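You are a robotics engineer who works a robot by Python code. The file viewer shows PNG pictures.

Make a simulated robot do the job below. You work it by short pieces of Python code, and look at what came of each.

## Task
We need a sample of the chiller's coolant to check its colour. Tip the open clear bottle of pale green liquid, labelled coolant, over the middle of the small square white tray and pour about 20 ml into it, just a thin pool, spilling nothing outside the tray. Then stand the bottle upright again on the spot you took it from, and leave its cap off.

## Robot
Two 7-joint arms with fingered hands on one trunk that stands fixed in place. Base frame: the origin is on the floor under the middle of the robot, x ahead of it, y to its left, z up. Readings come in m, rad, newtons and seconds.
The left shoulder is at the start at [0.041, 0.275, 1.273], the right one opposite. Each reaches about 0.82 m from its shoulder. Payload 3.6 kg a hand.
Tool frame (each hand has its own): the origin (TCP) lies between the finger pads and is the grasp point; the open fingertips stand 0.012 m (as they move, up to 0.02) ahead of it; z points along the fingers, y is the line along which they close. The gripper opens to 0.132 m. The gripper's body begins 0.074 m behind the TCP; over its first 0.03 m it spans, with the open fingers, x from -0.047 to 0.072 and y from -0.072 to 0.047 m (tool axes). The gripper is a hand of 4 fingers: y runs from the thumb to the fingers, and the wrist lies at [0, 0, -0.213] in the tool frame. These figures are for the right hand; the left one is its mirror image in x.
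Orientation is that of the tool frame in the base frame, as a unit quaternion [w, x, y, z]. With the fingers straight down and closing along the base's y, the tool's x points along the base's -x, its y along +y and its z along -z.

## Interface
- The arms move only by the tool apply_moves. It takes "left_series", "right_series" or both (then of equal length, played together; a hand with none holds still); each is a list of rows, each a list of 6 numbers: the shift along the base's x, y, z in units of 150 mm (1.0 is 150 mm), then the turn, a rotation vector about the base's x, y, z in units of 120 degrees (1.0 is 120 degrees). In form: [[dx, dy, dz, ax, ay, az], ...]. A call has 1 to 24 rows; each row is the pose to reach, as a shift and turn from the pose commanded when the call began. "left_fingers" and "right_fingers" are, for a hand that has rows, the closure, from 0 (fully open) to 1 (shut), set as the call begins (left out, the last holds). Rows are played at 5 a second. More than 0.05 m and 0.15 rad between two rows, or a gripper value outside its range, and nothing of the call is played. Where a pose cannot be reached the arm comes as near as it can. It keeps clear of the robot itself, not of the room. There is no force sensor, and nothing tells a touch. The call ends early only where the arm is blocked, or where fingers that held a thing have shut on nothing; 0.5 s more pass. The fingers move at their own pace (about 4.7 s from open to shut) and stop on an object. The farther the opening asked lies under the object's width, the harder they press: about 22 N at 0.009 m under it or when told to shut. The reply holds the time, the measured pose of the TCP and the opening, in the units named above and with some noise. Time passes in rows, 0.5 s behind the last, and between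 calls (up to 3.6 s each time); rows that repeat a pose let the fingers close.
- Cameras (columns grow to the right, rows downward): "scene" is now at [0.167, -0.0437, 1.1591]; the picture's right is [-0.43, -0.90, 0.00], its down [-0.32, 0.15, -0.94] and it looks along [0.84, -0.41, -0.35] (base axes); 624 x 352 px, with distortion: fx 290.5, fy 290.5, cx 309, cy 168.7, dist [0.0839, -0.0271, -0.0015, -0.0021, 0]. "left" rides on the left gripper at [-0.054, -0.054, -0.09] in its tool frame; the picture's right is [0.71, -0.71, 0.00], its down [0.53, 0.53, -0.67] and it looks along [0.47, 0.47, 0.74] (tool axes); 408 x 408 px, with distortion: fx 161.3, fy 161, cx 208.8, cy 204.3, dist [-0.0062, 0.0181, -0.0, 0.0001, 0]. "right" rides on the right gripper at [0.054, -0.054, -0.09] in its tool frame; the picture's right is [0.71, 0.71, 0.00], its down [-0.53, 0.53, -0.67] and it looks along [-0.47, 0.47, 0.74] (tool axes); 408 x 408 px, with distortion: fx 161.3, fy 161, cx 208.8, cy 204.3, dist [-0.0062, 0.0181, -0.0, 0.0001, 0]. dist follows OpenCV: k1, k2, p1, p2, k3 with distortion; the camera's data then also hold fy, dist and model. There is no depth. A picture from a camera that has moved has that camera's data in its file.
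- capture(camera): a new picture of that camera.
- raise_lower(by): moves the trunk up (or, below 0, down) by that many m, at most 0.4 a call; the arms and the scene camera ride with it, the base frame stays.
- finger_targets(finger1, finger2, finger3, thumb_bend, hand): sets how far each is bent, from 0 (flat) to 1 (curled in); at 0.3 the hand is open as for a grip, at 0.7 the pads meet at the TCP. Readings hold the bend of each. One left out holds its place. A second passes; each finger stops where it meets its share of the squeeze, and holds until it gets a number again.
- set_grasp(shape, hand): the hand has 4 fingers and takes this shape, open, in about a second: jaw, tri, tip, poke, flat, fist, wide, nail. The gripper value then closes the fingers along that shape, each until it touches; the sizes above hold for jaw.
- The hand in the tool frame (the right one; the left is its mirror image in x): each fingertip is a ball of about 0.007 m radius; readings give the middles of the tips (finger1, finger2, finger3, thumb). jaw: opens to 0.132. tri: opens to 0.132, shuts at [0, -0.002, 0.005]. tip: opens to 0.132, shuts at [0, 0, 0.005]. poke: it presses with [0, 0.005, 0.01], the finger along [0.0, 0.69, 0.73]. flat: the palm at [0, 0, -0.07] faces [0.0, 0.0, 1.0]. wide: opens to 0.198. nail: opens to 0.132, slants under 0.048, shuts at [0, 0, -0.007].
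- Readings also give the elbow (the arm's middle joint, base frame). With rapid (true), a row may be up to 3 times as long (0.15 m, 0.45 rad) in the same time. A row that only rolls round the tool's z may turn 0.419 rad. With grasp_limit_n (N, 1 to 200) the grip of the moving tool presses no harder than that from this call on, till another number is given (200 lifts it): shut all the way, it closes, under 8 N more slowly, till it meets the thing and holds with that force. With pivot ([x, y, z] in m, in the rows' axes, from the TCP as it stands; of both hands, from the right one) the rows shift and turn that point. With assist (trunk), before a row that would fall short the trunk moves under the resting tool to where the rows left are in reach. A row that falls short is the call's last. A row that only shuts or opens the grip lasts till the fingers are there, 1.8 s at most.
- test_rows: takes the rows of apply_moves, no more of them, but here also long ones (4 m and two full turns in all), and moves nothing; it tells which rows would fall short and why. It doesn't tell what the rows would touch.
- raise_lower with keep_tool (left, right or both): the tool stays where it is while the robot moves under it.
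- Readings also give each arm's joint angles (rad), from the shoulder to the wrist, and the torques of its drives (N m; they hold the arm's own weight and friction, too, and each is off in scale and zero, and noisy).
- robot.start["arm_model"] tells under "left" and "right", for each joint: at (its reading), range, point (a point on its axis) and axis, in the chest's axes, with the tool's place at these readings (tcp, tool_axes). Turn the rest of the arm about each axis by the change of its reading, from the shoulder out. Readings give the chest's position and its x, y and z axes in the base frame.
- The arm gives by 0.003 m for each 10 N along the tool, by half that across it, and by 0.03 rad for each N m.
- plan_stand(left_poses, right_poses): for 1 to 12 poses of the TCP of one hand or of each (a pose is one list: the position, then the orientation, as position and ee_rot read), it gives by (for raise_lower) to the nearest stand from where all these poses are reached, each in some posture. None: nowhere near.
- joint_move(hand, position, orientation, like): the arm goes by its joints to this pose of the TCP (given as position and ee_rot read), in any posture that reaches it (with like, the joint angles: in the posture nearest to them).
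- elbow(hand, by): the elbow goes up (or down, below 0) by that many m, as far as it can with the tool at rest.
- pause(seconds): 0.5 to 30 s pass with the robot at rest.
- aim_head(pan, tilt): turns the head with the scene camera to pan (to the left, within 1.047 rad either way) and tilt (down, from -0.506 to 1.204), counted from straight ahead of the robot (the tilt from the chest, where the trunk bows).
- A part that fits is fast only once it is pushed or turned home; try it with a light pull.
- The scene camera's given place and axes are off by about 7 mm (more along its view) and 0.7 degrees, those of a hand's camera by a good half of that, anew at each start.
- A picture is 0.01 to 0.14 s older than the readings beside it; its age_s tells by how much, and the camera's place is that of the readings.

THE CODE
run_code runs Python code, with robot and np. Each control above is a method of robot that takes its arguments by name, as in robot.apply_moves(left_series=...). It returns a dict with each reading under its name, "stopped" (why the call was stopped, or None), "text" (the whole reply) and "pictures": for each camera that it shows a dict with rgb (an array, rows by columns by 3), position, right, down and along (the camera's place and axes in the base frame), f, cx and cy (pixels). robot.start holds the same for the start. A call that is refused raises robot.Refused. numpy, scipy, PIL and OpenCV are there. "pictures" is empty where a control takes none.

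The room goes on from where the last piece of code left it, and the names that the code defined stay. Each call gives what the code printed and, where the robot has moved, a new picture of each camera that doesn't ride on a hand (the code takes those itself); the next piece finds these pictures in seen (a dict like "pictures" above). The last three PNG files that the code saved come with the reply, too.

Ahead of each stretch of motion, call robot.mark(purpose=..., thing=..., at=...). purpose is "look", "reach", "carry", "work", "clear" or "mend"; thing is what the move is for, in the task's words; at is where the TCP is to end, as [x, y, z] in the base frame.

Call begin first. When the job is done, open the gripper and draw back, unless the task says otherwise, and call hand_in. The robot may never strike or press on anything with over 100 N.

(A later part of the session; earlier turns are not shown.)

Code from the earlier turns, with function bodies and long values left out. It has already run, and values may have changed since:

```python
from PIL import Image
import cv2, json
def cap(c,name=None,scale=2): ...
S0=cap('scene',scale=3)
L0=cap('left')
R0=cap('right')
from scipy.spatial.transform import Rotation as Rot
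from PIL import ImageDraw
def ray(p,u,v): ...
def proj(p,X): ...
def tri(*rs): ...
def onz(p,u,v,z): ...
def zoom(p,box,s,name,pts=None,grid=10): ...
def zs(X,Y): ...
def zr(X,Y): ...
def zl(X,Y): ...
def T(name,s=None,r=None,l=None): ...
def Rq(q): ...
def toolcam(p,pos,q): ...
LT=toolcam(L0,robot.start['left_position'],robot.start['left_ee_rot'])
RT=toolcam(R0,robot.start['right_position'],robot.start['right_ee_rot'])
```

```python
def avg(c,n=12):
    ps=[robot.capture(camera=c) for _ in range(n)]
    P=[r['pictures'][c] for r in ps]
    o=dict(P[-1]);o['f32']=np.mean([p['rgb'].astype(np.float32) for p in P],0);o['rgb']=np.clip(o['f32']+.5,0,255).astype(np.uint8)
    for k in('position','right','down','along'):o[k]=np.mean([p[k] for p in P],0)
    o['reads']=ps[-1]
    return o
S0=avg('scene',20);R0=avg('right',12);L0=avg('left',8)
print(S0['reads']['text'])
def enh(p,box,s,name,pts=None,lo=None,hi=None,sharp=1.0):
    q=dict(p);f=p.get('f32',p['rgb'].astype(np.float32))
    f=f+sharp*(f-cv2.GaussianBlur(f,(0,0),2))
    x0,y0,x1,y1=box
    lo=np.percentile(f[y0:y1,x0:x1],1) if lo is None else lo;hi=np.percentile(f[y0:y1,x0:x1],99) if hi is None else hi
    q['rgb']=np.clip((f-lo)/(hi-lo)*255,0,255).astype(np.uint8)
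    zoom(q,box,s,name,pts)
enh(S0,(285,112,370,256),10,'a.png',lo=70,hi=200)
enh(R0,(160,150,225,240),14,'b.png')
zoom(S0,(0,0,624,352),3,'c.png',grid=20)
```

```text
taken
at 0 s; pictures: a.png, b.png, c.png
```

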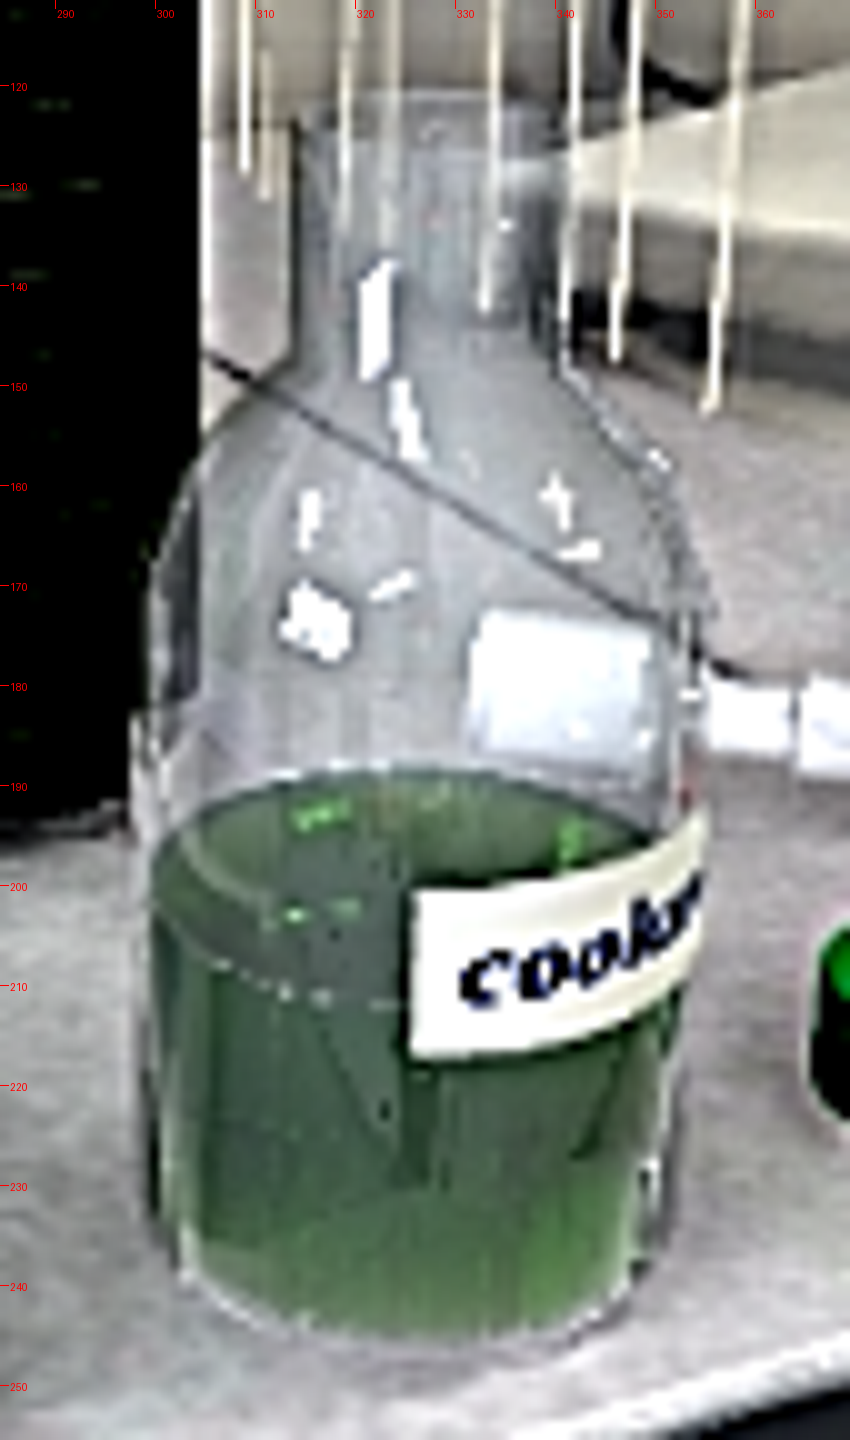

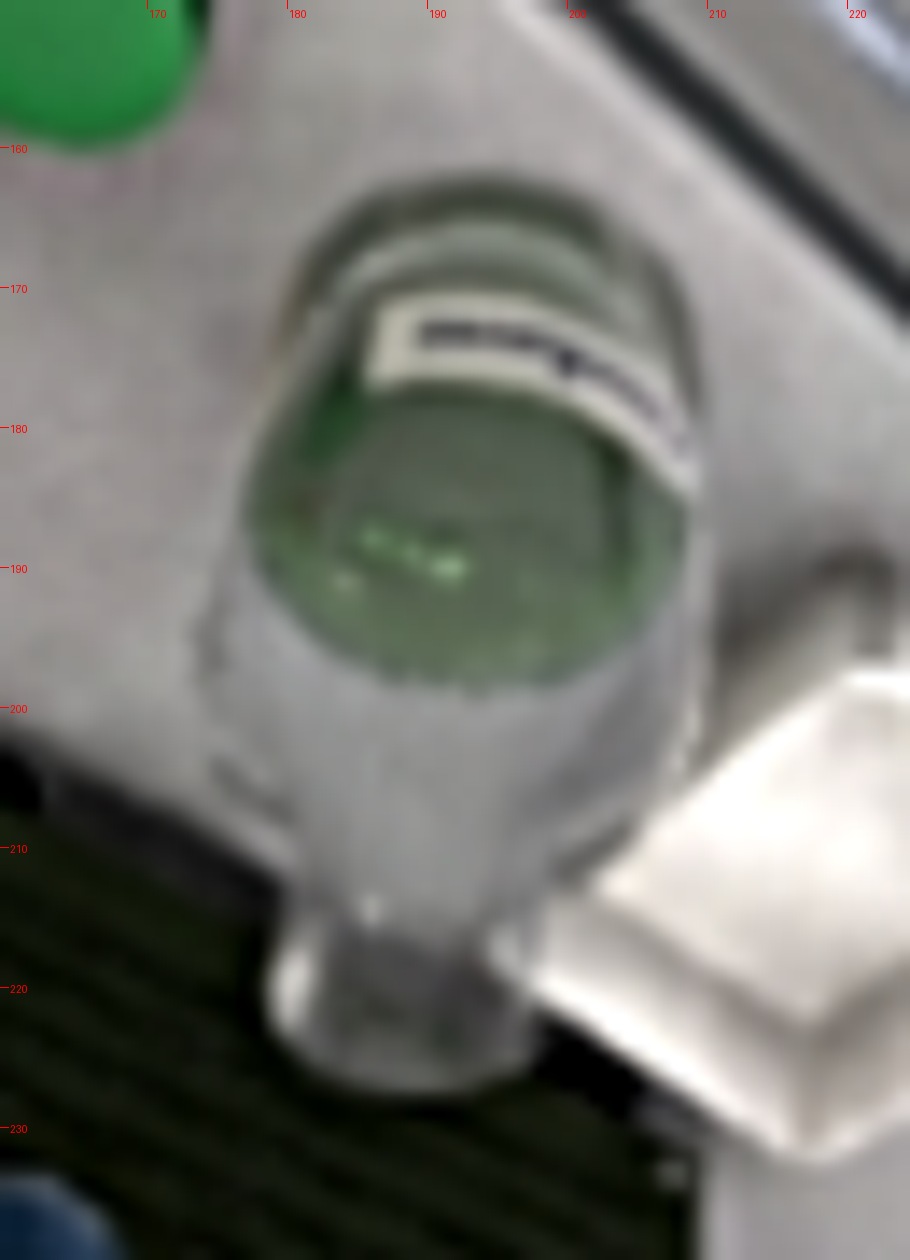

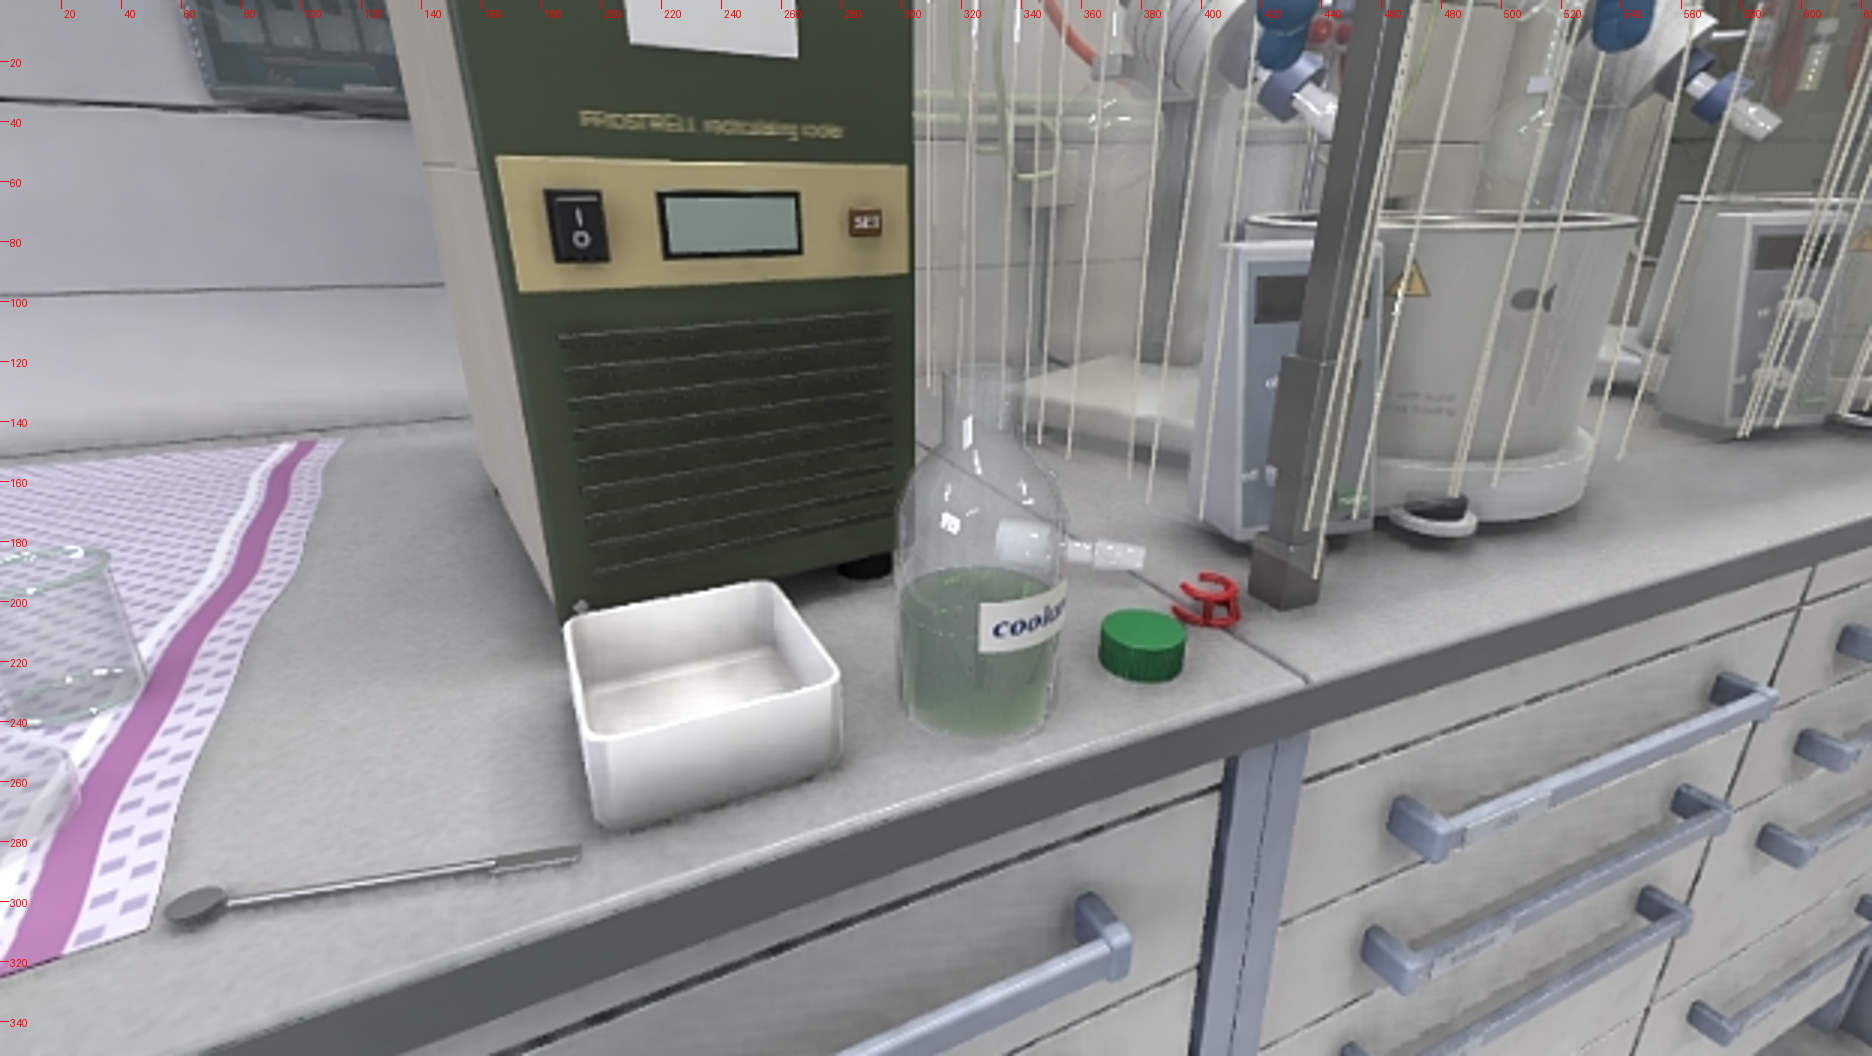

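```python
from scipy.optimize import least_squares
def corr(p,c):
    # c: translation (cam axes) and rotvec (cam axes)
    o=dict(p);M=np.stack([p['right'],p['down'],p['along']],1)
    U,_,Vt=np.linalg.svd(M);M=U@Vt
    o['position']=p['position']+M@c[:3];M2=M@Rot.from_rotvec(c[3:]).as_matrix()
    o['right'],o['down'],o['along']=M2.T
    return o
def Z(box,s): return lambda X,Y:(box[0]+X/s-.5,box[1]+Y/s-.5)
za=Z((70,100),5);zb_=Z((220,100),5);zc=Z((60,100),4);z3=Z((0,0),3);z2=Z((0,0),2)
st=robot.start
LT=toolcam(L0,st['left_position'],st['left_ee_rot']);RT=toolcam(R0,st['right_position'],st['right_ee_rot'])
print(LT['position'],RT['position'],RT['right'],RT['down'],RT['along'])
RL=Rq(st['left_ee_rot']).as_matrix();RR=Rq(st['right_ee_rot']).as_matrix()
PL=np.array(st['left_position']);PR=np.array(st['right_position'])
tips=np.array([[.0727,0,.005],[0,.0727,.005],[-.0727,0,.005],[0,-.0727,.005]]);mx=np.array([-1,1,1])
print(proj(S0,tips@RR.T+PR)*3)
pts={'cap':dict(S=zs(1266,627),R=zr(219,280)),
'tnl':dict(S=zs(172,846),R=zr(933,868),L=zl(554,252)),
'tnr':dict(S=zs(650,726),R=zr(742,706)),
'tfl':dict(S=zs(118,613),R=zr(702,1010)),
'spoon':dict(S=z3(196,906),R=zr(1073,982),L=zl(123,735)),
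'spat':dict(S=z3(580,852),L=zl(550,368)),
'spat2':dict(S=z3(496,863),L=zl(440,470)),
'screw':dict(S=zs(142,582),R=zr(612,1022)),
'switch':dict(S=z3(578,226),R=zc(564,766)),
'cloth':dict(S=z3(149,927),L=zl(105,783),R=zr(1098,995)),
'mouth':dict(S=(285+43.3-.5,112+12.3-.5),R=zr(442,915)),
'lab':dict(S=(285+41.2-.5,112+89.2-.5),R=(160+692/14-.5,150+495/14-.5)),
'estop':dict(L=z2(488,212),R=z2(547,186)),
}
names=list(pts)
cams0=dict(S=S0,R=R0,L=L0)
X0=np.array([tri(*[ray(cams0[k],*uv) for k,uv in pts[n].items()])[0] for n in names])
caps0=np.array([[.065,-.008,-.011],[.055,-.009,-.036],[.008,-.065,-.011],[.011,-.055,-.036]])
def res(x):
    cS,cR,cL=x[:6],x[6:12],x[12:18];caps=x[18:30].reshape(4,3);X=x[30:].reshape(-1,3)
    C=dict(S=corr(S0,cS),R=corr(R0,cR),L=corr(L0,cL));rt=corr(RT,cR);lt=corr(LT,cL)
    r=[cS/np.array([.005,.005,.008,.008,.008,.008]),cR/np.array([.003,.003,.005,.005,.005,.005]),cL/np.array([.003,.003,.005,.005,.005,.005]),((caps-caps0)/.004).ravel()]
    for n,P in zip(names,X):
        for k,uv in pts[n].items(): r.append((proj(C[k],P)[0]-uv)/.5)
    r.append(((proj(rt,tips)-np.array([zc(1035,100),zc(830,568),zc(403,567),zc(228,102)]))/np.array([2,1,1,2])[:,None]).ravel())
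    r.append(((proj(lt,tips*mx)-np.array([za(245,120),za(453,670),zb_(202,668),zb_(415,120)]))/np.array([2,1,1,2])[:,None]).ravel())
    r.append((proj(rt,caps)-np.array([zc(1023,147),zc(1056,330),zc(247,147),zc(246,328)])).ravel()/.7)
    r.append((proj(lt,caps*mx)-np.array([za(272,172),za(273,373),zb_(395,167),zb_(400,367)])).ravel()/.7)
    r.append((proj(C['R'],(np.vstack([caps[:2],tips[:1]])*mx)@RL.T+PL)-np.array([zc(1307,877),zc(1341,981),zc(1277,822)])).ravel()/1.)
    r.append((proj(C['S'],tips[[2,3]]@RR.T+PR)-np.array([z3(1281,48),z3(1620,28)])).ravel()/1.)
    return np.concatenate(r)
sol=least_squares(res,np.concatenate([np.zeros(18),caps0.ravel(),X0.ravel()]),x_scale=.001,loss='soft_l1')
x=sol.x;cS,cR,cL=x[:6],x[6:12],x[12:18]
print(cS,cR,cL,sol.cost,np.round(sol.fun,1));print(x[18:30].reshape(4,3))
sd=np.sqrt(np.diag(np.linalg.inv(sol.jac.T@sol.jac)))
for n,P,s in zip(names,x[30:].reshape(-1,3),sd[30:].reshape(-1,3)):print(n,P,s)
```

```text
[-0.0546 -0.0543 -0.0893] [ 0.0537 -0.0541 -0.0918] [ 0.7068  0.7074 -0.0025] [-0.5264  0.5236 -0.67  ] [-0.4727  0.4749  0.7423]
[[1743.1896  -31.2864]
 [1278.1456    6.512 ]
 [1273.218    50.2158]
 [1600.0157   28.1301]]
[-0.0016 -0.0046  0.0085 -0.0005  0.0027  0.0051] [-0.0049 -0.0053  0.0047 -0.003  -0.0003  0.0029] [-0.0008  0.0018 -0.0058 -0.0087  0.0001  0.0003] 307.206858008892 [ -0.3  -0.9   1.1  -0.1   0.3   0.6  -1.6  -1.8   0.9  -0.6  -0.1   0.6
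  -0.3   0.6  -1.2  -1.7   0.    0.1   0.8   2.3   2.5   0.4   1.5   0.4
  -0.4  -0.5  -0.4  -1.3  -0.5  -0.2  -0.2  -0.2   0.1  -0.4  -0.2  -0.1
   3.1  -0.9  -0.1  -0.4  -0.2  -0.2   0.   -0.9   0.    0.    0.    0.
   0.1   0.    1.1  -0.2  -0.3  -0.2   0.   -0.   -0.    0.   -0.1   0.
   0.1  -0.1   0.1   0.1   0.    0.3   0.2   0.4   0.2   1.   -0.1  -0.2
  -0.   -0.1   0.1  -1.1  -0.3  -0.3  -0.   -0.7   0.5   0.4  -0.1   3.9
   0.4   1.7  -1.8   0.1  -0.2  -0.4   1.5  -0.9  -0.3  -0.1   1.1  -0.1
   1.4   0.1  -1.1   0.2   1.4   0.5  -1.   -0.1  -0.1  -0.6  -0.3   0.2
   0.1  -0.3   0.    0.6   0.2   0.8  -0.2  -0.1   0.1   0.3  -0.   -0.8
 -91.2   4.5 -86.3   1.1 -87.4  14.9   0.6   0.7  -0.1  -0.6]
[[ 0.0682  0.0011 -0.0008]
 [ 0.0567 -0.0032 -0.0345]
 [ 0.0062 -0.0671 -0.0124]
 [ 0.0058 -0.057  -0.0368]]
cap [ 0.5199 -0.3478  0.9201] [0.0018 0.0016 0.0023]
tnl [ 0.5052 -0.057   0.9483] [0.0017 0.0015 0.0029]
tnr [ 0.5069 -0.1587  0.9465] [0.0019 0.0015 0.0025]
tfl [ 0.6193 -0.0567  0.9463] [0.0031 0.0018 0.0033]
spoon [0.5312 0.0807 0.9047] [0.0021 0.0025 0.0041]
spat [ 0.4982 -0.0451  0.9022] [0.0019 0.0017 0.0035]
spat2 [ 0.5051 -0.0154  0.9039] [0.0019 0.0017 0.0036]
screw [ 0.6595 -0.0649  0.9348] [0.0035 0.0019 0.0035]
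switch [ 0.657  -0.0915  1.1356] [0.0028 0.0018 0.0019]
cloth [0.5293 0.0938 0.903 ] [0.0021 0.0026 0.0042]
mouth [ 0.5283 -0.2463  1.0751] [0.0015 0.0012 0.0015]
lab [ 0.4917 -0.2252  0.9757] [0.0016 0.0014 0.0021]
estop [ 0.1832 -0.0431  0.2327] [0.0061 0.0064 0.0204]
at 0 s; pictures: none, as the robot has not moved
```

```python
print(proj(R0,(tips*mx)@RL.T+PL), zc(1277,822))
def res2(x):
    r=res(x);return np.concatenate([r[:-10],r[-4:]])
sol=least_squares(res2,np.concatenate([np.zeros(18),caps0.ravel(),X0.ravel()]),x_scale=.001,loss='soft_l1')
x=sol.x;cS,cR,cL=x[:6],x[6:12],x[12:18]
print(cS,cR,cL,sol.cost);print(x[18:30].reshape(4,3))
for n,P in zip(names,x[30:].reshape(-1,3)):print(n,P)
S=corr(S0,cS);Rc=corr(R0,cR);Lc=corr(L0,cL)
ZT=0.90
zA=Z((285,112),10)
B=x[30:].reshape(-1,3)[names.index('mouth')][:2]
# outline: closest approach of rays to the axis
def rz(p,uv,B):
    o,d=ray(p,*uv);t=((B-o[:2])@d[:2])/(d[:2]@d[:2]);P=o+t*d
    return np.cross(d[:2]/np.linalg.norm(d[:2]),P[:2]-B),P[2]-ZT
for X,Y in [(293,125),(572,125),(293,350),(566,350),(250,398),(200,450),(165,520),(145,590),(133,720),(137,1000),(143,1200),(620,420),(670,470),(700,540),(715,610),(708,830),(680,1180),(152,890),(160,1200),(645,1230)]:
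    print((X,Y),np.round(rz(S,zA(X,Y),B),4))
def circ(B,r,z,n=72):
    a=np.linspace(0,2*np.pi,n,endpoint=False);return np.stack([B[0]+r*np.cos(a),B[1]+r*np.sin(a),np.full(n,z)],1)
M=np.vstack([circ(B,.0195,1.075,24),circ(B,.04,.957,40),circ(B,.042,.90,40)])
enh(S0,(285,112,370,256),10,'a.png',lo=70,hi=200,pts=proj(S,M))
enh(R0,(160,150,225,240),14,'b.png',pts=proj(Rc,M))
for nm,uv,z in [('tray',zs(172,846),.947),('tray',zs(650,726),.947),('tray',zs(118,613),.947),('tray',zs(518,536),.947),('edge',z3(1300,683),.9),('edge',z3(230,1048),.9),('post',z3(1283,610),.9),('clip',z3(1210,620),.9),('adapt',z3(1145,560),.907),('adapt',z3(1000,545),.915),('chR',z3(912,545),.92),('chL',z3(560,618),.925)]:
    print(nm,onz(S,*uv,z))
```

```text
[[287.4726 316.4243]
 [339.359  317.5293]
 [375.029  300.3632]
 [308.0084 298.6288]] (378.75, 305.0)
[-0.0007 -0.0032  0.0073 -0.001   0.0011 -0.0001] [-0.0042 -0.005   0.0045  0.0014  0.0006 -0.0032] [-0.001   0.0011 -0.0052 -0.0122  0.0011  0.0039] 19.56097374358187
[[ 0.0669 -0.0057 -0.011 ]
 [ 0.0568 -0.0084 -0.0396]
 [ 0.0063 -0.0668 -0.0122]
 [ 0.0077 -0.0567 -0.0386]]
cap [ 0.5194 -0.3483  0.919 ]
tnl [ 0.5038 -0.0569  0.9461]
tnr [ 0.5055 -0.1587  0.945 ]
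tfl [ 0.6173 -0.0561  0.9443]
spoon [0.53   0.0815 0.9014]
spat [ 0.4966 -0.045   0.9   ]
spat2 [ 0.5036 -0.0152  0.9014]
screw [ 0.6576 -0.0642  0.9327]
switch [ 0.6551 -0.0901  1.1338]
cloth [0.528  0.0947 0.8997]
mouth [ 0.5273 -0.2457  1.0741]
lab [ 0.4906 -0.2252  0.9745]
estop [ 0.1765 -0.0432  0.2184]
(293, 125) [0.0194 0.1735]
(572, 125) [-0.0196  0.174 ]
(293, 350) [0.0192 0.1407]
(566, 350) [-0.0201  0.1415]
(250, 398) [0.0254 0.1336]
(200, 450) [0.0327 0.1258]
(165, 520) [0.0379 0.1151]
(145, 590) [0.041  0.1042]
(133, 720) [0.0431 0.0833]
(137, 1000) [0.043  0.0355]
(143, 1200) [ 0.0424 -0.0009]
(620, 420) [-0.0283  0.1314]
(670, 470) [-0.0358  0.1244]
(700, 540) [-0.0407  0.1141]
(715, 610) [-0.0434  0.1034]
(708, 830) [-0.0444  0.0679]
(680, 1180) [-0.0434  0.0066]
(152, 890) [0.0405 0.0545]
(160, 1200) [ 0.0397 -0.0011]
(645, 1230) [-0.0383 -0.0034]
tray [ 0.5024 -0.0568  0.947 ]
tray [ 0.502  -0.1576  0.947 ]
tray [ 0.6119 -0.056   0.947 ]
tray [ 0.6115 -0.1585  0.947 ]
edge [ 0.4613 -0.4097  0.9   ]
edge [0.4564 0.0584 0.9   ]
post [ 0.5282 -0.4679  0.9   ]
clip [ 0.5374 -0.4168  0.9   ]
adapt [ 0.6154 -0.4286  0.907 ]
adapt [ 0.6666 -0.3405  0.915 ]
chR [ 0.6831 -0.2791  0.92  ]
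chL [ 0.6638 -0.0529  0.925 ]
at 0 s; pictures: a.png, b.png
```

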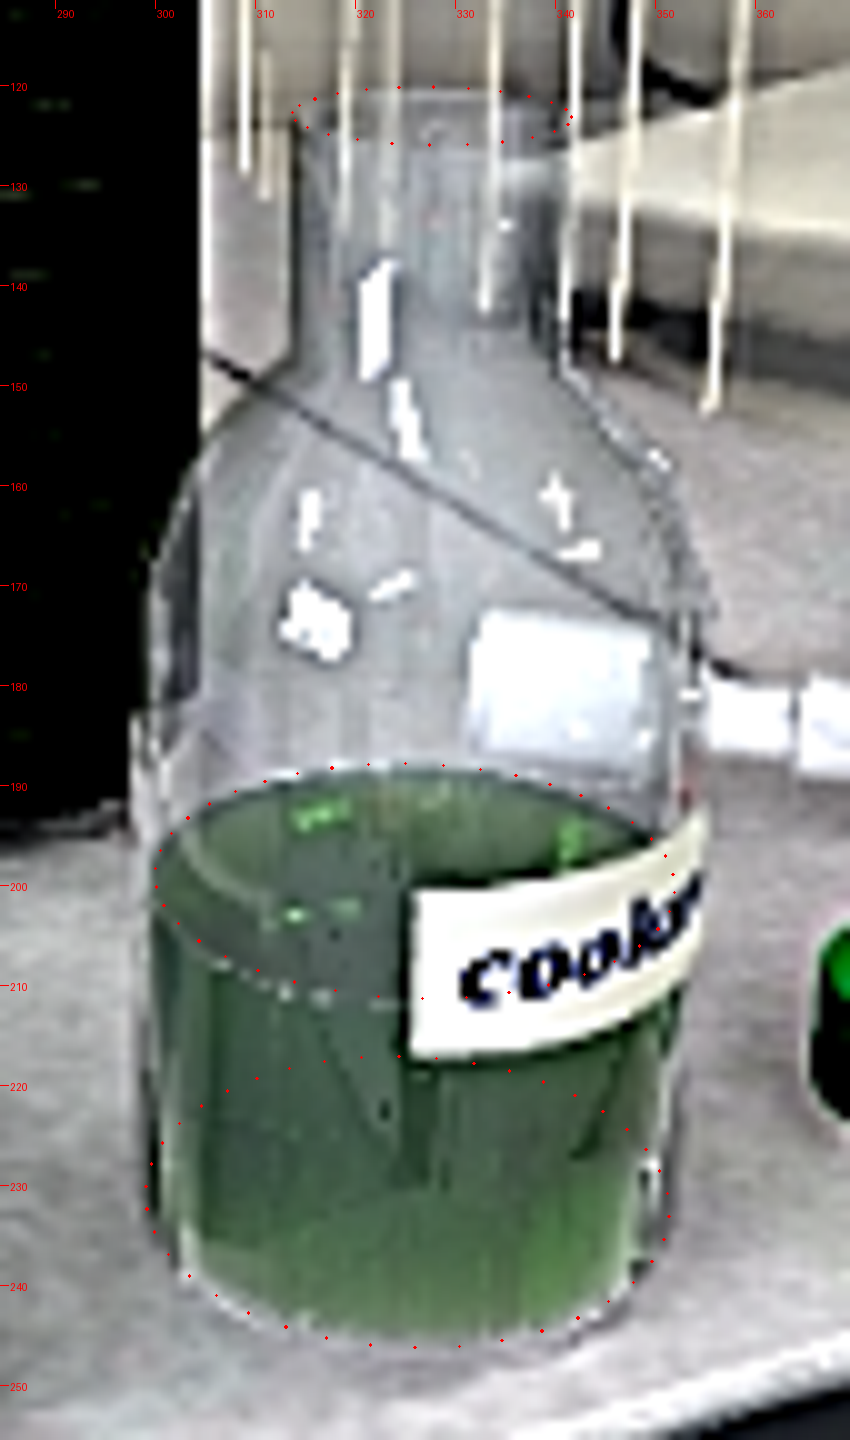

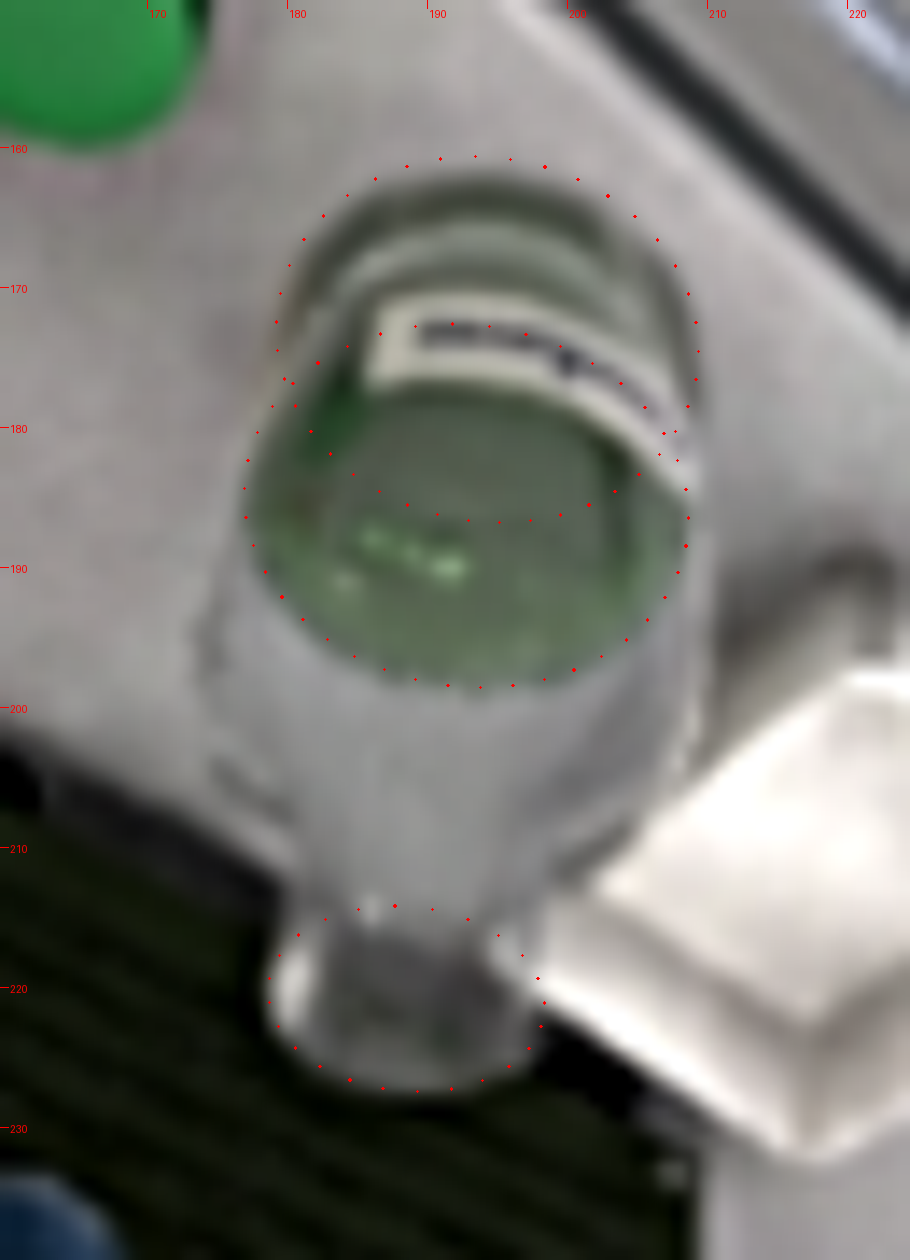

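```python
B=np.array([.5273,-.2459]);TRAY=np.array([.560,-.108])
prof_o=np.array([[0,.041],[.004,.043],[.095,.043],[.104,.0422],[.1145,.0393],[.125,.0337],[.1325,.0262],[.141,.0197],[.174,.0197]])
prof_i=np.array([[.004,.039],[.007,.0402],[.095,.0402],[.104,.0394],[.1135,.0366],[.123,.0314],[.131,.024],[.140,.017],[.174,.017]])
def vol(theta,head=0,prof=None,level=None):
    prof=prof_i if prof is None else prof
    h=np.linspace(prof[0,0],prof[-1,0],800);r=np.interp(h,*prof.T)
    zl=prof[-1,0]*np.cos(theta)-prof[-1,1]*np.sin(theta)+head if level is None else level
    c=np.clip((h*np.cos(theta)-zl)/np.sin(theta)/r,-1,1)
    A=r*r*(np.arccos(c)-c*np.sqrt(1-c*c));return float(np.sum(A)*(h[1]-h[0])*1e6)
V0=vol(1e-4,level=.0565);print(V0,[(t,round(vol(np.radians(t)))) for t in range(70,86)])
def Rgrip(yaw):
    z=np.array([np.cos(yaw),np.sin(yaw),0]);l=np.array([-np.sin(yaw),np.cos(yaw),0]);u=np.array([0,0,1.])
    return Rot.from_matrix(np.stack([(-l-u)/2**.5,(l-u)/2**.5,z],1)),z,l
def q_of(R): q=R.as_quat();return [q[3],q[0],q[1],q[2]]
cmdP=PR.copy();cmdR=Rq(st['right_ee_rot'])
def rows(poses,P0=None,R0_=None):
    P0=cmdP if P0 is None else P0;R0_=cmdR if R0_ is None else R0_
    return [[float(v) for v in np.concatenate([(P-P0)/.15,(R*R0_.inv()).as_rotvec()/np.radians(120)])] for P,R in poses]
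YAW=np.radians(10);RG,FW,LF=Rgrip(YAW);HG=.122
PG=np.array([*B,ZT+HG])-.003*FW
from scipy.spatial.transform import Slerp
def sm(t): t=np.clip(t,0,1);return t*t*(3-2*t)
PRE=PG-.075*FW
def reach(n=22):
    sl=Slerp([0,1],Rot.concatenate([cmdR,RG]));out=[]
    c=[cmdP,cmdP+np.array([.02,.02,-.08]),PRE-.04*FW+np.array([0,0,.01]),PRE]
    for i in range(1,n+1):
        t=i/n;s=.35*t+.65*sm(t)
        P=(1-s)**3*c[0]+3*s*(1-s)**2*c[1]+3*s*s*(1-s)*c[2]+s**3*c[3]
        out.append((P,sl(s)))
    return out
rp=reach();print(np.degrees((RG*cmdR.inv()).magnitude()),max((a[1]*b[1].inv()).magnitude() for a,b in zip(rp[1:],rp)))
print(robot.test_rows(right_series=rows(rp))['text'])
def pourpose(th,lip):
    Rt=Rot.from_rotvec(-FW*th)
    off=.003*FW+.0197*LF+np.array([0,0,.174-HG])
    return lip-Rt.apply(off),Rt*RG
LIP=np.array([.562,-.119,.99])
full=rp[3::3]+[(PG,RG),(PG+[0,0,.03],RG),pourpose(np.radians(40),np.array([.55,-.16,1.07])),pourpose(np.radians(84),LIP)]
print(pourpose(np.radians(78),LIP)[0])
print(robot.test_rows(right_series=rows(full))['text'])
for P,R in rp[::3]:
    t=R.apply(tips)+P;print(P,np.linalg.norm(t[:,:2]-B,axis=1).min().round(3),P+R.apply([0,0,-.213]))
```

```text
266.32728264201586 [(70, 504), (71, 490), (72, 474), (73, 458), (74, 440), (75, 422), (76, 403), (77, 384), (78, 365), (79, 346), (80, 327), (81, 307), (82, 288), (83, 269), (84, 250), (85, 231)]
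102.37865032610607 0.10739861950043687
right hand would fall short: row 10, 11, 12, 13, 14, 15, 16, 17, 18, 19, 20, 21, 22 (row 10: joint 4, 6 at its end (1 is at the shoulder); short by 0.007 m and 0.052 rad; another posture of the arm reaches the last pose; with assist the robot looks for a place from which the rows are in reach)
right fingertips at the last pose, as now bent (base frame): [[0.464, -0.308, 0.973], [0.446, -0.208, 0.973], [0.446, -0.208, 1.075], [0.464, -0.309, 1.076]]
[ 0.5686 -0.1736  0.9985]
right hand would fall short: row 3, 4, 5, 6, 7, 8 (row 3: joint 4, 6 at its end (1 is at the shoulder); short by 0.007 m and 0.052 rad; another posture of the arm reaches the last pose; with assist the robot looks for a place from which the rows are in reach)
right fingertips at the last pose, as now bent (base frame): [[0.583, -0.226, 1.052], [0.581, -0.216, 0.95], [0.563, -0.116, 0.961], [0.565, -0.126, 1.063]]
[ 0.3829 -0.328   1.2013] 0.108 [ 0.3768 -0.3256  1.4142]
[ 0.3885 -0.3211  1.1768] 0.096 [ 0.349  -0.3101  1.3858]
[ 0.3962 -0.3094  1.1409] 0.08 [ 0.3092 -0.291   1.3344]
[ 0.4054 -0.2946  1.1007] 0.069 [ 0.268  -0.2758  1.2624]
[ 0.4163 -0.2797  1.0645] 0.071 [ 0.238  -0.2702  1.1807]
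[ 0.4289 -0.2683  1.039 ] 0.08 [ 0.2268 -0.2752  1.1058]
[ 0.4415 -0.2618  1.026 ] 0.087 [ 0.2314 -0.2865  1.0511]
[ 0.4505 -0.2594  1.022 ] 0.089 [ 0.2407 -0.2964  1.022 ]
at 0 s; pictures: scene
```

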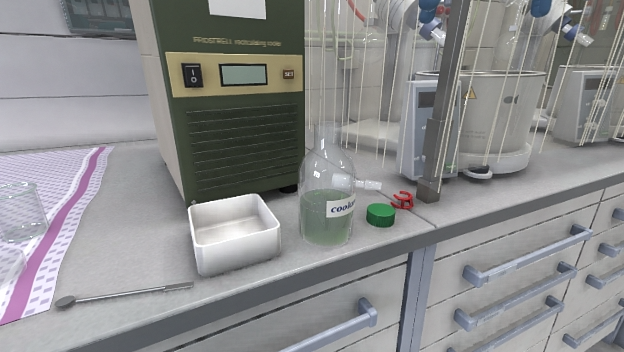

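```python
AM=st['arm_model']['right'];CH=np.array(st['chest position']);CA=np.array(st['chest axes']).T
q0=np.array(AM['at']);QR=np.array(AM['range'])
def fk(q,all=False):
    R=np.eye(3);t=np.zeros(3);js=[]
    for i in range(7):
        a=np.array(AM['axis'][i]);a=a/np.linalg.norm(a);p=np.array(AM['point'][i]);js.append(CH+CA@(R@p+t))
        Ri=Rot.from_rotvec(a*(q[i]-q0[i])).as_matrix();t=t+R@(p-Ri@p);R=R@Ri
    P=CH+CA@(R@np.array(AM['tcp'])+t);Rt=Rot.from_matrix(CA@R@np.array(AM['tool_axes']).T)
    return (P,Rt,np.array(js)) if all else (P,Rt)
def ik(P,R,q,w=.02):
    def f(x):
        p,r=fk(x);return np.concatenate([(p-P)*10,(r*R.inv()).as_rotvec()*3,(x-q)*w])
    s=least_squares(f,np.clip(q,QR[:,0]+1e-3,QR[:,1]-1e-3),bounds=(QR[:,0],QR[:,1]));return s.x,np.linalg.norm(s.fun[:6])
print(fk(q0,True))
for e in (1.97,2.2,2.4,2.51):
    q=q0.copy();q[3]=e;js=fk(q,True)[2];print(e,np.linalg.norm(js[5]-js[1]))
for yw in (10,20,30):
    Rg,fw,lf=Rgrip(np.radians(yw));pg=np.array([*B,ZT+HG])-.003*fw
    for d in(.075,0):
        q,e=ik(pg-d*fw,Rg,q0);print(yw,d,q,round(e,3),fk(q,True)[2][3])
q1,_=ik(PRE,RG,q0)
for s in np.linspace(0,1,9):
    P,R,js=fk(q0+(q1-q0)*s,True);print(P,R.apply([0,0,1]),js[5])
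```

```text
(array([ 0.3817, -0.3296,  1.2099]), Rotation.from_matrix(array([[-1.    , -0.0002, -0.0001],
                            [-0.0002,  1.    ,  0.0004],
                            [ 0.0001,  0.0004, -1.    ]])), array([[ 0.0219, -0.2152,  1.2485],
       [ 0.0411, -0.2791,  1.2617],
       [ 0.0866, -0.3603,  1.2713],
       [ 0.215 , -0.5359,  1.3068],
       [ 0.283 , -0.4821,  1.3492],
       [ 0.3816, -0.3297,  1.4228],
       [ 0.3817, -0.3297,  1.3678]]))
1.97 0.38086941662350327
2.2 0.3248637360133671
2.4 0.27271289740805305
2.51 0.242875185961114
10 0.075 [ 0.7264  1.1842 -1.5477  2.2592 -0.9206 -1.2726 -0.3324] 0.001 [ 0.1814 -0.5432  1.1611]
10 0 [ 0.8477  1.0824 -1.5071  2.0479 -0.798  -1.1535 -0.2934] 0.001 [ 0.2188 -0.5186  1.1609]
20 0.075 [ 0.6832  1.3112 -1.494   2.2011 -1.0924 -1.001  -0.1313] 0.001 [ 0.1559 -0.563   1.1858]
20 0 [ 0.7915  1.1601 -1.4403  2.0078 -0.9656 -0.8998 -0.1545] 0.001 [ 0.1986 -0.5355  1.1684]
30 0.075 [-0.1124  0.8782 -0.2992  2.0644  0.4263 -0.0054 -2.0094] 0.001 [ 0.016  -0.5183  1.0414]
30 0 [ 0.1249  0.7662 -0.4027  1.9077  0.3465 -0.0852 -1.9545] 0.001 [ 0.0847 -0.4897  1.0207]
[ 0.3817 -0.3296  1.2099] [-0.0001  0.0004 -1.    ] [ 0.3816 -0.3297  1.4228]
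[ 0.4289 -0.3584  1.1579] [ 0.1589 -0.176  -0.9715] [ 0.3949 -0.321   1.3648]
[ 0.4668 -0.387   1.1177] [ 0.3198 -0.343  -0.8832] [ 0.3986 -0.314   1.3057]
[ 0.496  -0.4066  1.089 ] [ 0.485  -0.4602 -0.7436] [ 0.3926 -0.3086  1.2473]
[ 0.5161 -0.4104  1.0694] [ 0.6511 -0.4975 -0.5732] [ 0.3774 -0.3045  1.1914]
[ 0.5249 -0.3952  1.0551] [ 0.8048 -0.4408 -0.3975] [ 0.3535 -0.3014  1.1397]
[ 0.519  -0.3618  1.0428] [ 0.9256 -0.2944 -0.2378] [ 0.3219 -0.2992  1.0934]
[ 0.495  -0.3143  1.0315] [ 0.9913 -0.0788 -0.1054] [ 0.2839 -0.2976  1.0539]
[ 0.4505 -0.2594  1.022 ] [ 0.9848  0.1735 -0.0002] [ 0.2408 -0.2964  1.022 ]
at 0 s; pictures: none, as the robot has not moved
```

```python
def setyaw(d):
    global YAW,RG,FW,LF,PG,PRE
    YAW=np.radians(d);RG,FW,LF=Rgrip(YAW);PG=np.array([*B,ZT+HG])-.003*FW;PRE=PG-.07*FW
def reach(n=24):
    sl=Slerp([0,1],Rot.concatenate([cmdR,RG]));out=[]
    c=[cmdP,np.array([.385,-.335,1.04]),PRE-.075*FW+np.array([0,0,.0]),PRE]
    for i in range(1,n+1):
        t=i/n;s=.7*t+.3*sm(t)
        P=(1-s)**3*c[0]+3*s*(1-s)**2*c[1]+3*s*s*(1-s)*c[2]+s**3*c[3]
        out.append((P,sl(sm(t**1.25))))
    return out
for yw in(10,15):
    setyaw(yw);rp=reach()
    print(max((a[1]*b[1].inv()).magnitude() for a,b in zip(rp[1:],rp)))
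    q=q0.copy()
    for i,(P,R) in enumerate(rp):
        q,e=ik(P,R,q)
        if i%2:
            t=R.apply(tips*[1.2,1.2,0])+P;w=P+R.apply([0,0,-.213]);print(P,np.linalg.norm(t[:,:2]-B,axis=1).min().round(3),t[:,2].min().round(3),np.linalg.norm(w-[.041,-.279,1.262]).round(3),q.round(2),round(e,3))
    print(robot.test_rows(right_series=rows(rp))['text'])
    full=rp[1::2]+[(PG,RG),(PG+[0,0,.03],RG),pourpose(np.radians(40),np.array([.55,-.16,1.07])),pourpose(np.radians(88),LIP)]
    r=robot.test_rows(right_series=rows(full));print(r['text'],list(r))
    for P,R in full[-4:]:
        q,e=ik(P,R,q);print(q.round(2),e,fk(q,True)[2][3])
```

```text
0.1224547172242763
[ 0.3823 -0.3295  1.1759] 0.101 1.175 0.366 [ 1.18  1.34 -0.7   2.03  1.81 -1.88 -0.58] 0.0
[ 0.3829 -0.3279  1.1451] 0.098 1.141 0.348 [ 1.11  1.35 -0.71  2.1   1.72 -1.81 -0.59] 0.0
[ 0.3838 -0.3241  1.116 ] 0.092 1.105 0.325 [ 1.05  1.36 -0.73  2.19  1.6  -1.72 -0.58] 0.0
[ 0.3854 -0.3181  1.0902] 0.084 1.069 0.295 [ 0.98  1.36 -0.76  2.31  1.41 -1.64 -0.56] 0.0
[ 0.388  -0.3102  1.0686] 0.076 1.036 0.262 [ 0.91  1.35 -0.81  2.43  1.16 -1.58 -0.53] 0.0
[ 0.3921 -0.3009  1.0518] 0.071 1.007 0.233 [ 0.47  0.97 -0.4   2.51  0.69 -1.88 -0.85] 0.009
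[ 0.3982 -0.2912  1.0394] 0.074 0.983 0.216 [ 0.14  0.04 -0.02  2.51 -0.09 -1.83 -1.97] 0.14
[ 0.4064 -0.2818  1.0311] 0.083 0.968 0.22 [-0.1  -0.16 -0.    2.51 -0.08 -1.36 -2.27] 0.111
[ 0.4167 -0.2734  1.0261] 0.093 0.96 0.242 [-0.25 -0.11 -0.03  2.48  0.07 -1.   -2.39] 0.0
[ 0.4289 -0.2666  1.0234] 0.101 0.958 0.272 [-0.3   0.01 -0.07  2.37  0.19 -0.68 -2.45] 0.0
[ 0.4421 -0.2617  1.0223] 0.102 0.959 0.3 [-0.28  0.11 -0.1   2.27  0.26 -0.46 -2.48] 0.0
[ 0.4554 -0.2586  1.022 ] 0.096 0.96 0.316 [-0.24  0.15 -0.11  2.21  0.28 -0.38 -2.5 ] 0.0
right hand would fall short: row 13, 14, 15, 16, 17, 18, 19, 20, 21, 22, 23, 24 (row 13: joint 4, 6 at its end (1 is at the shoulder); short by 0.008 m and 0.122 rad; another posture of the arm reaches the last pose; with assist the robot looks for a place from which the rows are in reach)
right fingertips at the last pose, as now bent (base frame): [[0.469, -0.308, 0.973], [0.451, -0.207, 0.973], [0.451, -0.207, 1.075], [0.469, -0.308, 1.076]]
right hand would fall short: row 7, 8, 9, 10, 11, 12 (row 7: joint 4, 6 at its end (1 is at the shoulder); short by 0.016 m and 0.244 rad; another posture of the arm reaches the last pose; with assist the robot looks for a place from which the rows are in reach)
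right fingertips at the last pose, as now bent (base frame): [[0.582, -0.222, 1.059], [0.581, -0.219, 0.957], [0.563, -0.118, 0.961], [0.564, -0.121, 1.063]] ['stopped', 'text', 'right hand would fall short', 'right fingertips at the last pose, as now bent (base frame)', 'pictures']
[-0.03  0.1  -0.08  2.01  0.26 -0.4  -2.49] 5.270457588422419e-05 [ 0.0395 -0.3124  0.937 ]
[ 0.    0.09 -0.06  2.09  0.24 -0.51 -2.48] 4.493344593756856e-05 [ 0.0501 -0.3087  0.9374]
[ 0.11  0.15 -0.21  1.96 -0.12 -0.47 -2.78] 8.808348670541493e-05 [ 0.0852 -0.3232  0.9438]
[ 0.2   0.26 -0.42  1.81 -0.62 -0.46 -3.  ] 0.00011809048913088001 [ 0.1103 -0.3471  0.9539]
0.12505192874063722
[ 0.3823 -0.3296  1.1759] 0.101 1.175 0.366 [ 1.18  1.34 -0.7   2.03  1.81 -1.88 -0.58] 0.0
[ 0.3831 -0.3286  1.1451] 0.099 1.141 0.348 [ 1.11  1.36 -0.71  2.1   1.72 -1.8  -0.59] 0.0
[ 0.3842 -0.3257  1.116 ] 0.093 1.105 0.325 [ 1.04  1.37 -0.73  2.19  1.6  -1.71 -0.59] 0.0
[ 0.386  -0.3208  1.0902] 0.085 1.069 0.295 [ 0.97  1.38 -0.75  2.3   1.42 -1.62 -0.58] 0.0
[ 0.3889 -0.3143  1.0686] 0.077 1.035 0.262 [ 0.89  1.38 -0.79  2.43  1.17 -1.54 -0.56] 0.0
[ 0.3933 -0.3065  1.0518] 0.073 1.006 0.233 [ 0.46  1.07 -0.41  2.51  0.75 -1.76 -0.83] 0.007
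[ 0.3997 -0.2979  1.0394] 0.075 0.982 0.217 [ 0.13  0.2  -0.01  2.51  0.1  -1.8  -1.84] 0.135
[ 0.4081 -0.2894  1.0311] 0.084 0.967 0.222 [-0.09  0.08 -0.    2.51  0.08 -1.36 -2.1 ] 0.096
[ 0.4185 -0.2814  1.0261] 0.094 0.959 0.245 [-0.23  0.14 -0.04  2.47  0.17 -0.97 -2.2 ] 0.0
[ 0.4306 -0.2745  1.0234] 0.101 0.958 0.277 [-0.27  0.24 -0.08  2.36  0.25 -0.63 -2.28] 0.0
[ 0.4437 -0.2689  1.0223] 0.102 0.959 0.305 [-0.26  0.32 -0.12  2.25  0.29 -0.4  -2.32] 0.0
[ 0.4568 -0.2648  1.022 ] 0.096 0.96 0.322 [-0.22  0.35 -0.14  2.19  0.31 -0.33 -2.33] 0.0
right hand would fall short: row 13, 14, 15, 16, 17, 18, 19, 20, 21, 22, 23, 24 (row 13: joint 4, 6 at its end (1 is at the shoulder); short by 0.006 m and 0.105 rad; another posture of the arm reaches the last pose; with assist the robot looks for a place from which the rows are in reach)
right fingertips at the last pose, as now bent (base frame): [[0.474, -0.312, 0.973], [0.448, -0.214, 0.973], [0.448, -0.214, 1.075], [0.475, -0.313, 1.076]]
right hand would fall short: row 7, 8, 9, 10, 11, 12 (row 7: joint 4, 6 at its end (1 is at the shoulder); short by 0.014 m and 0.227 rad; another posture of the arm reaches the last pose; with assist the robot looks for a place from which the rows are in reach)
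right fingertips at the last pose, as now bent (base frame): [[0.591, -0.22, 1.059], [0.59, -0.216, 0.957], [0.563, -0.118, 0.961], [0.564, -0.121, 1.063]] ['stopped', 'text', 'right hand would fall short', 'right fingertips at the last pose, as now bent (base frame)', 'pictures']
[-0.01  0.29 -0.15  2.    0.28 -0.36 -2.34] 5.071814564760014e-05 [ 0.0468 -0.3675  0.9477]
[ 0.02  0.29 -0.13  2.07  0.28 -0.46 -2.32] 4.2406058168478586e-05 [ 0.0565 -0.3675  0.9485]
[ 0.16  0.33 -0.28  1.94 -0.08 -0.43 -2.63] 8.929300934173753e-05 [ 0.1002 -0.3731  0.958 ]
[ 0.23  0.35 -0.46  1.79 -0.53 -0.4  -2.98] 0.00012072634950791012 [ 0.1223 -0.3742  0.9648]
at 0 s; pictures: scene
```

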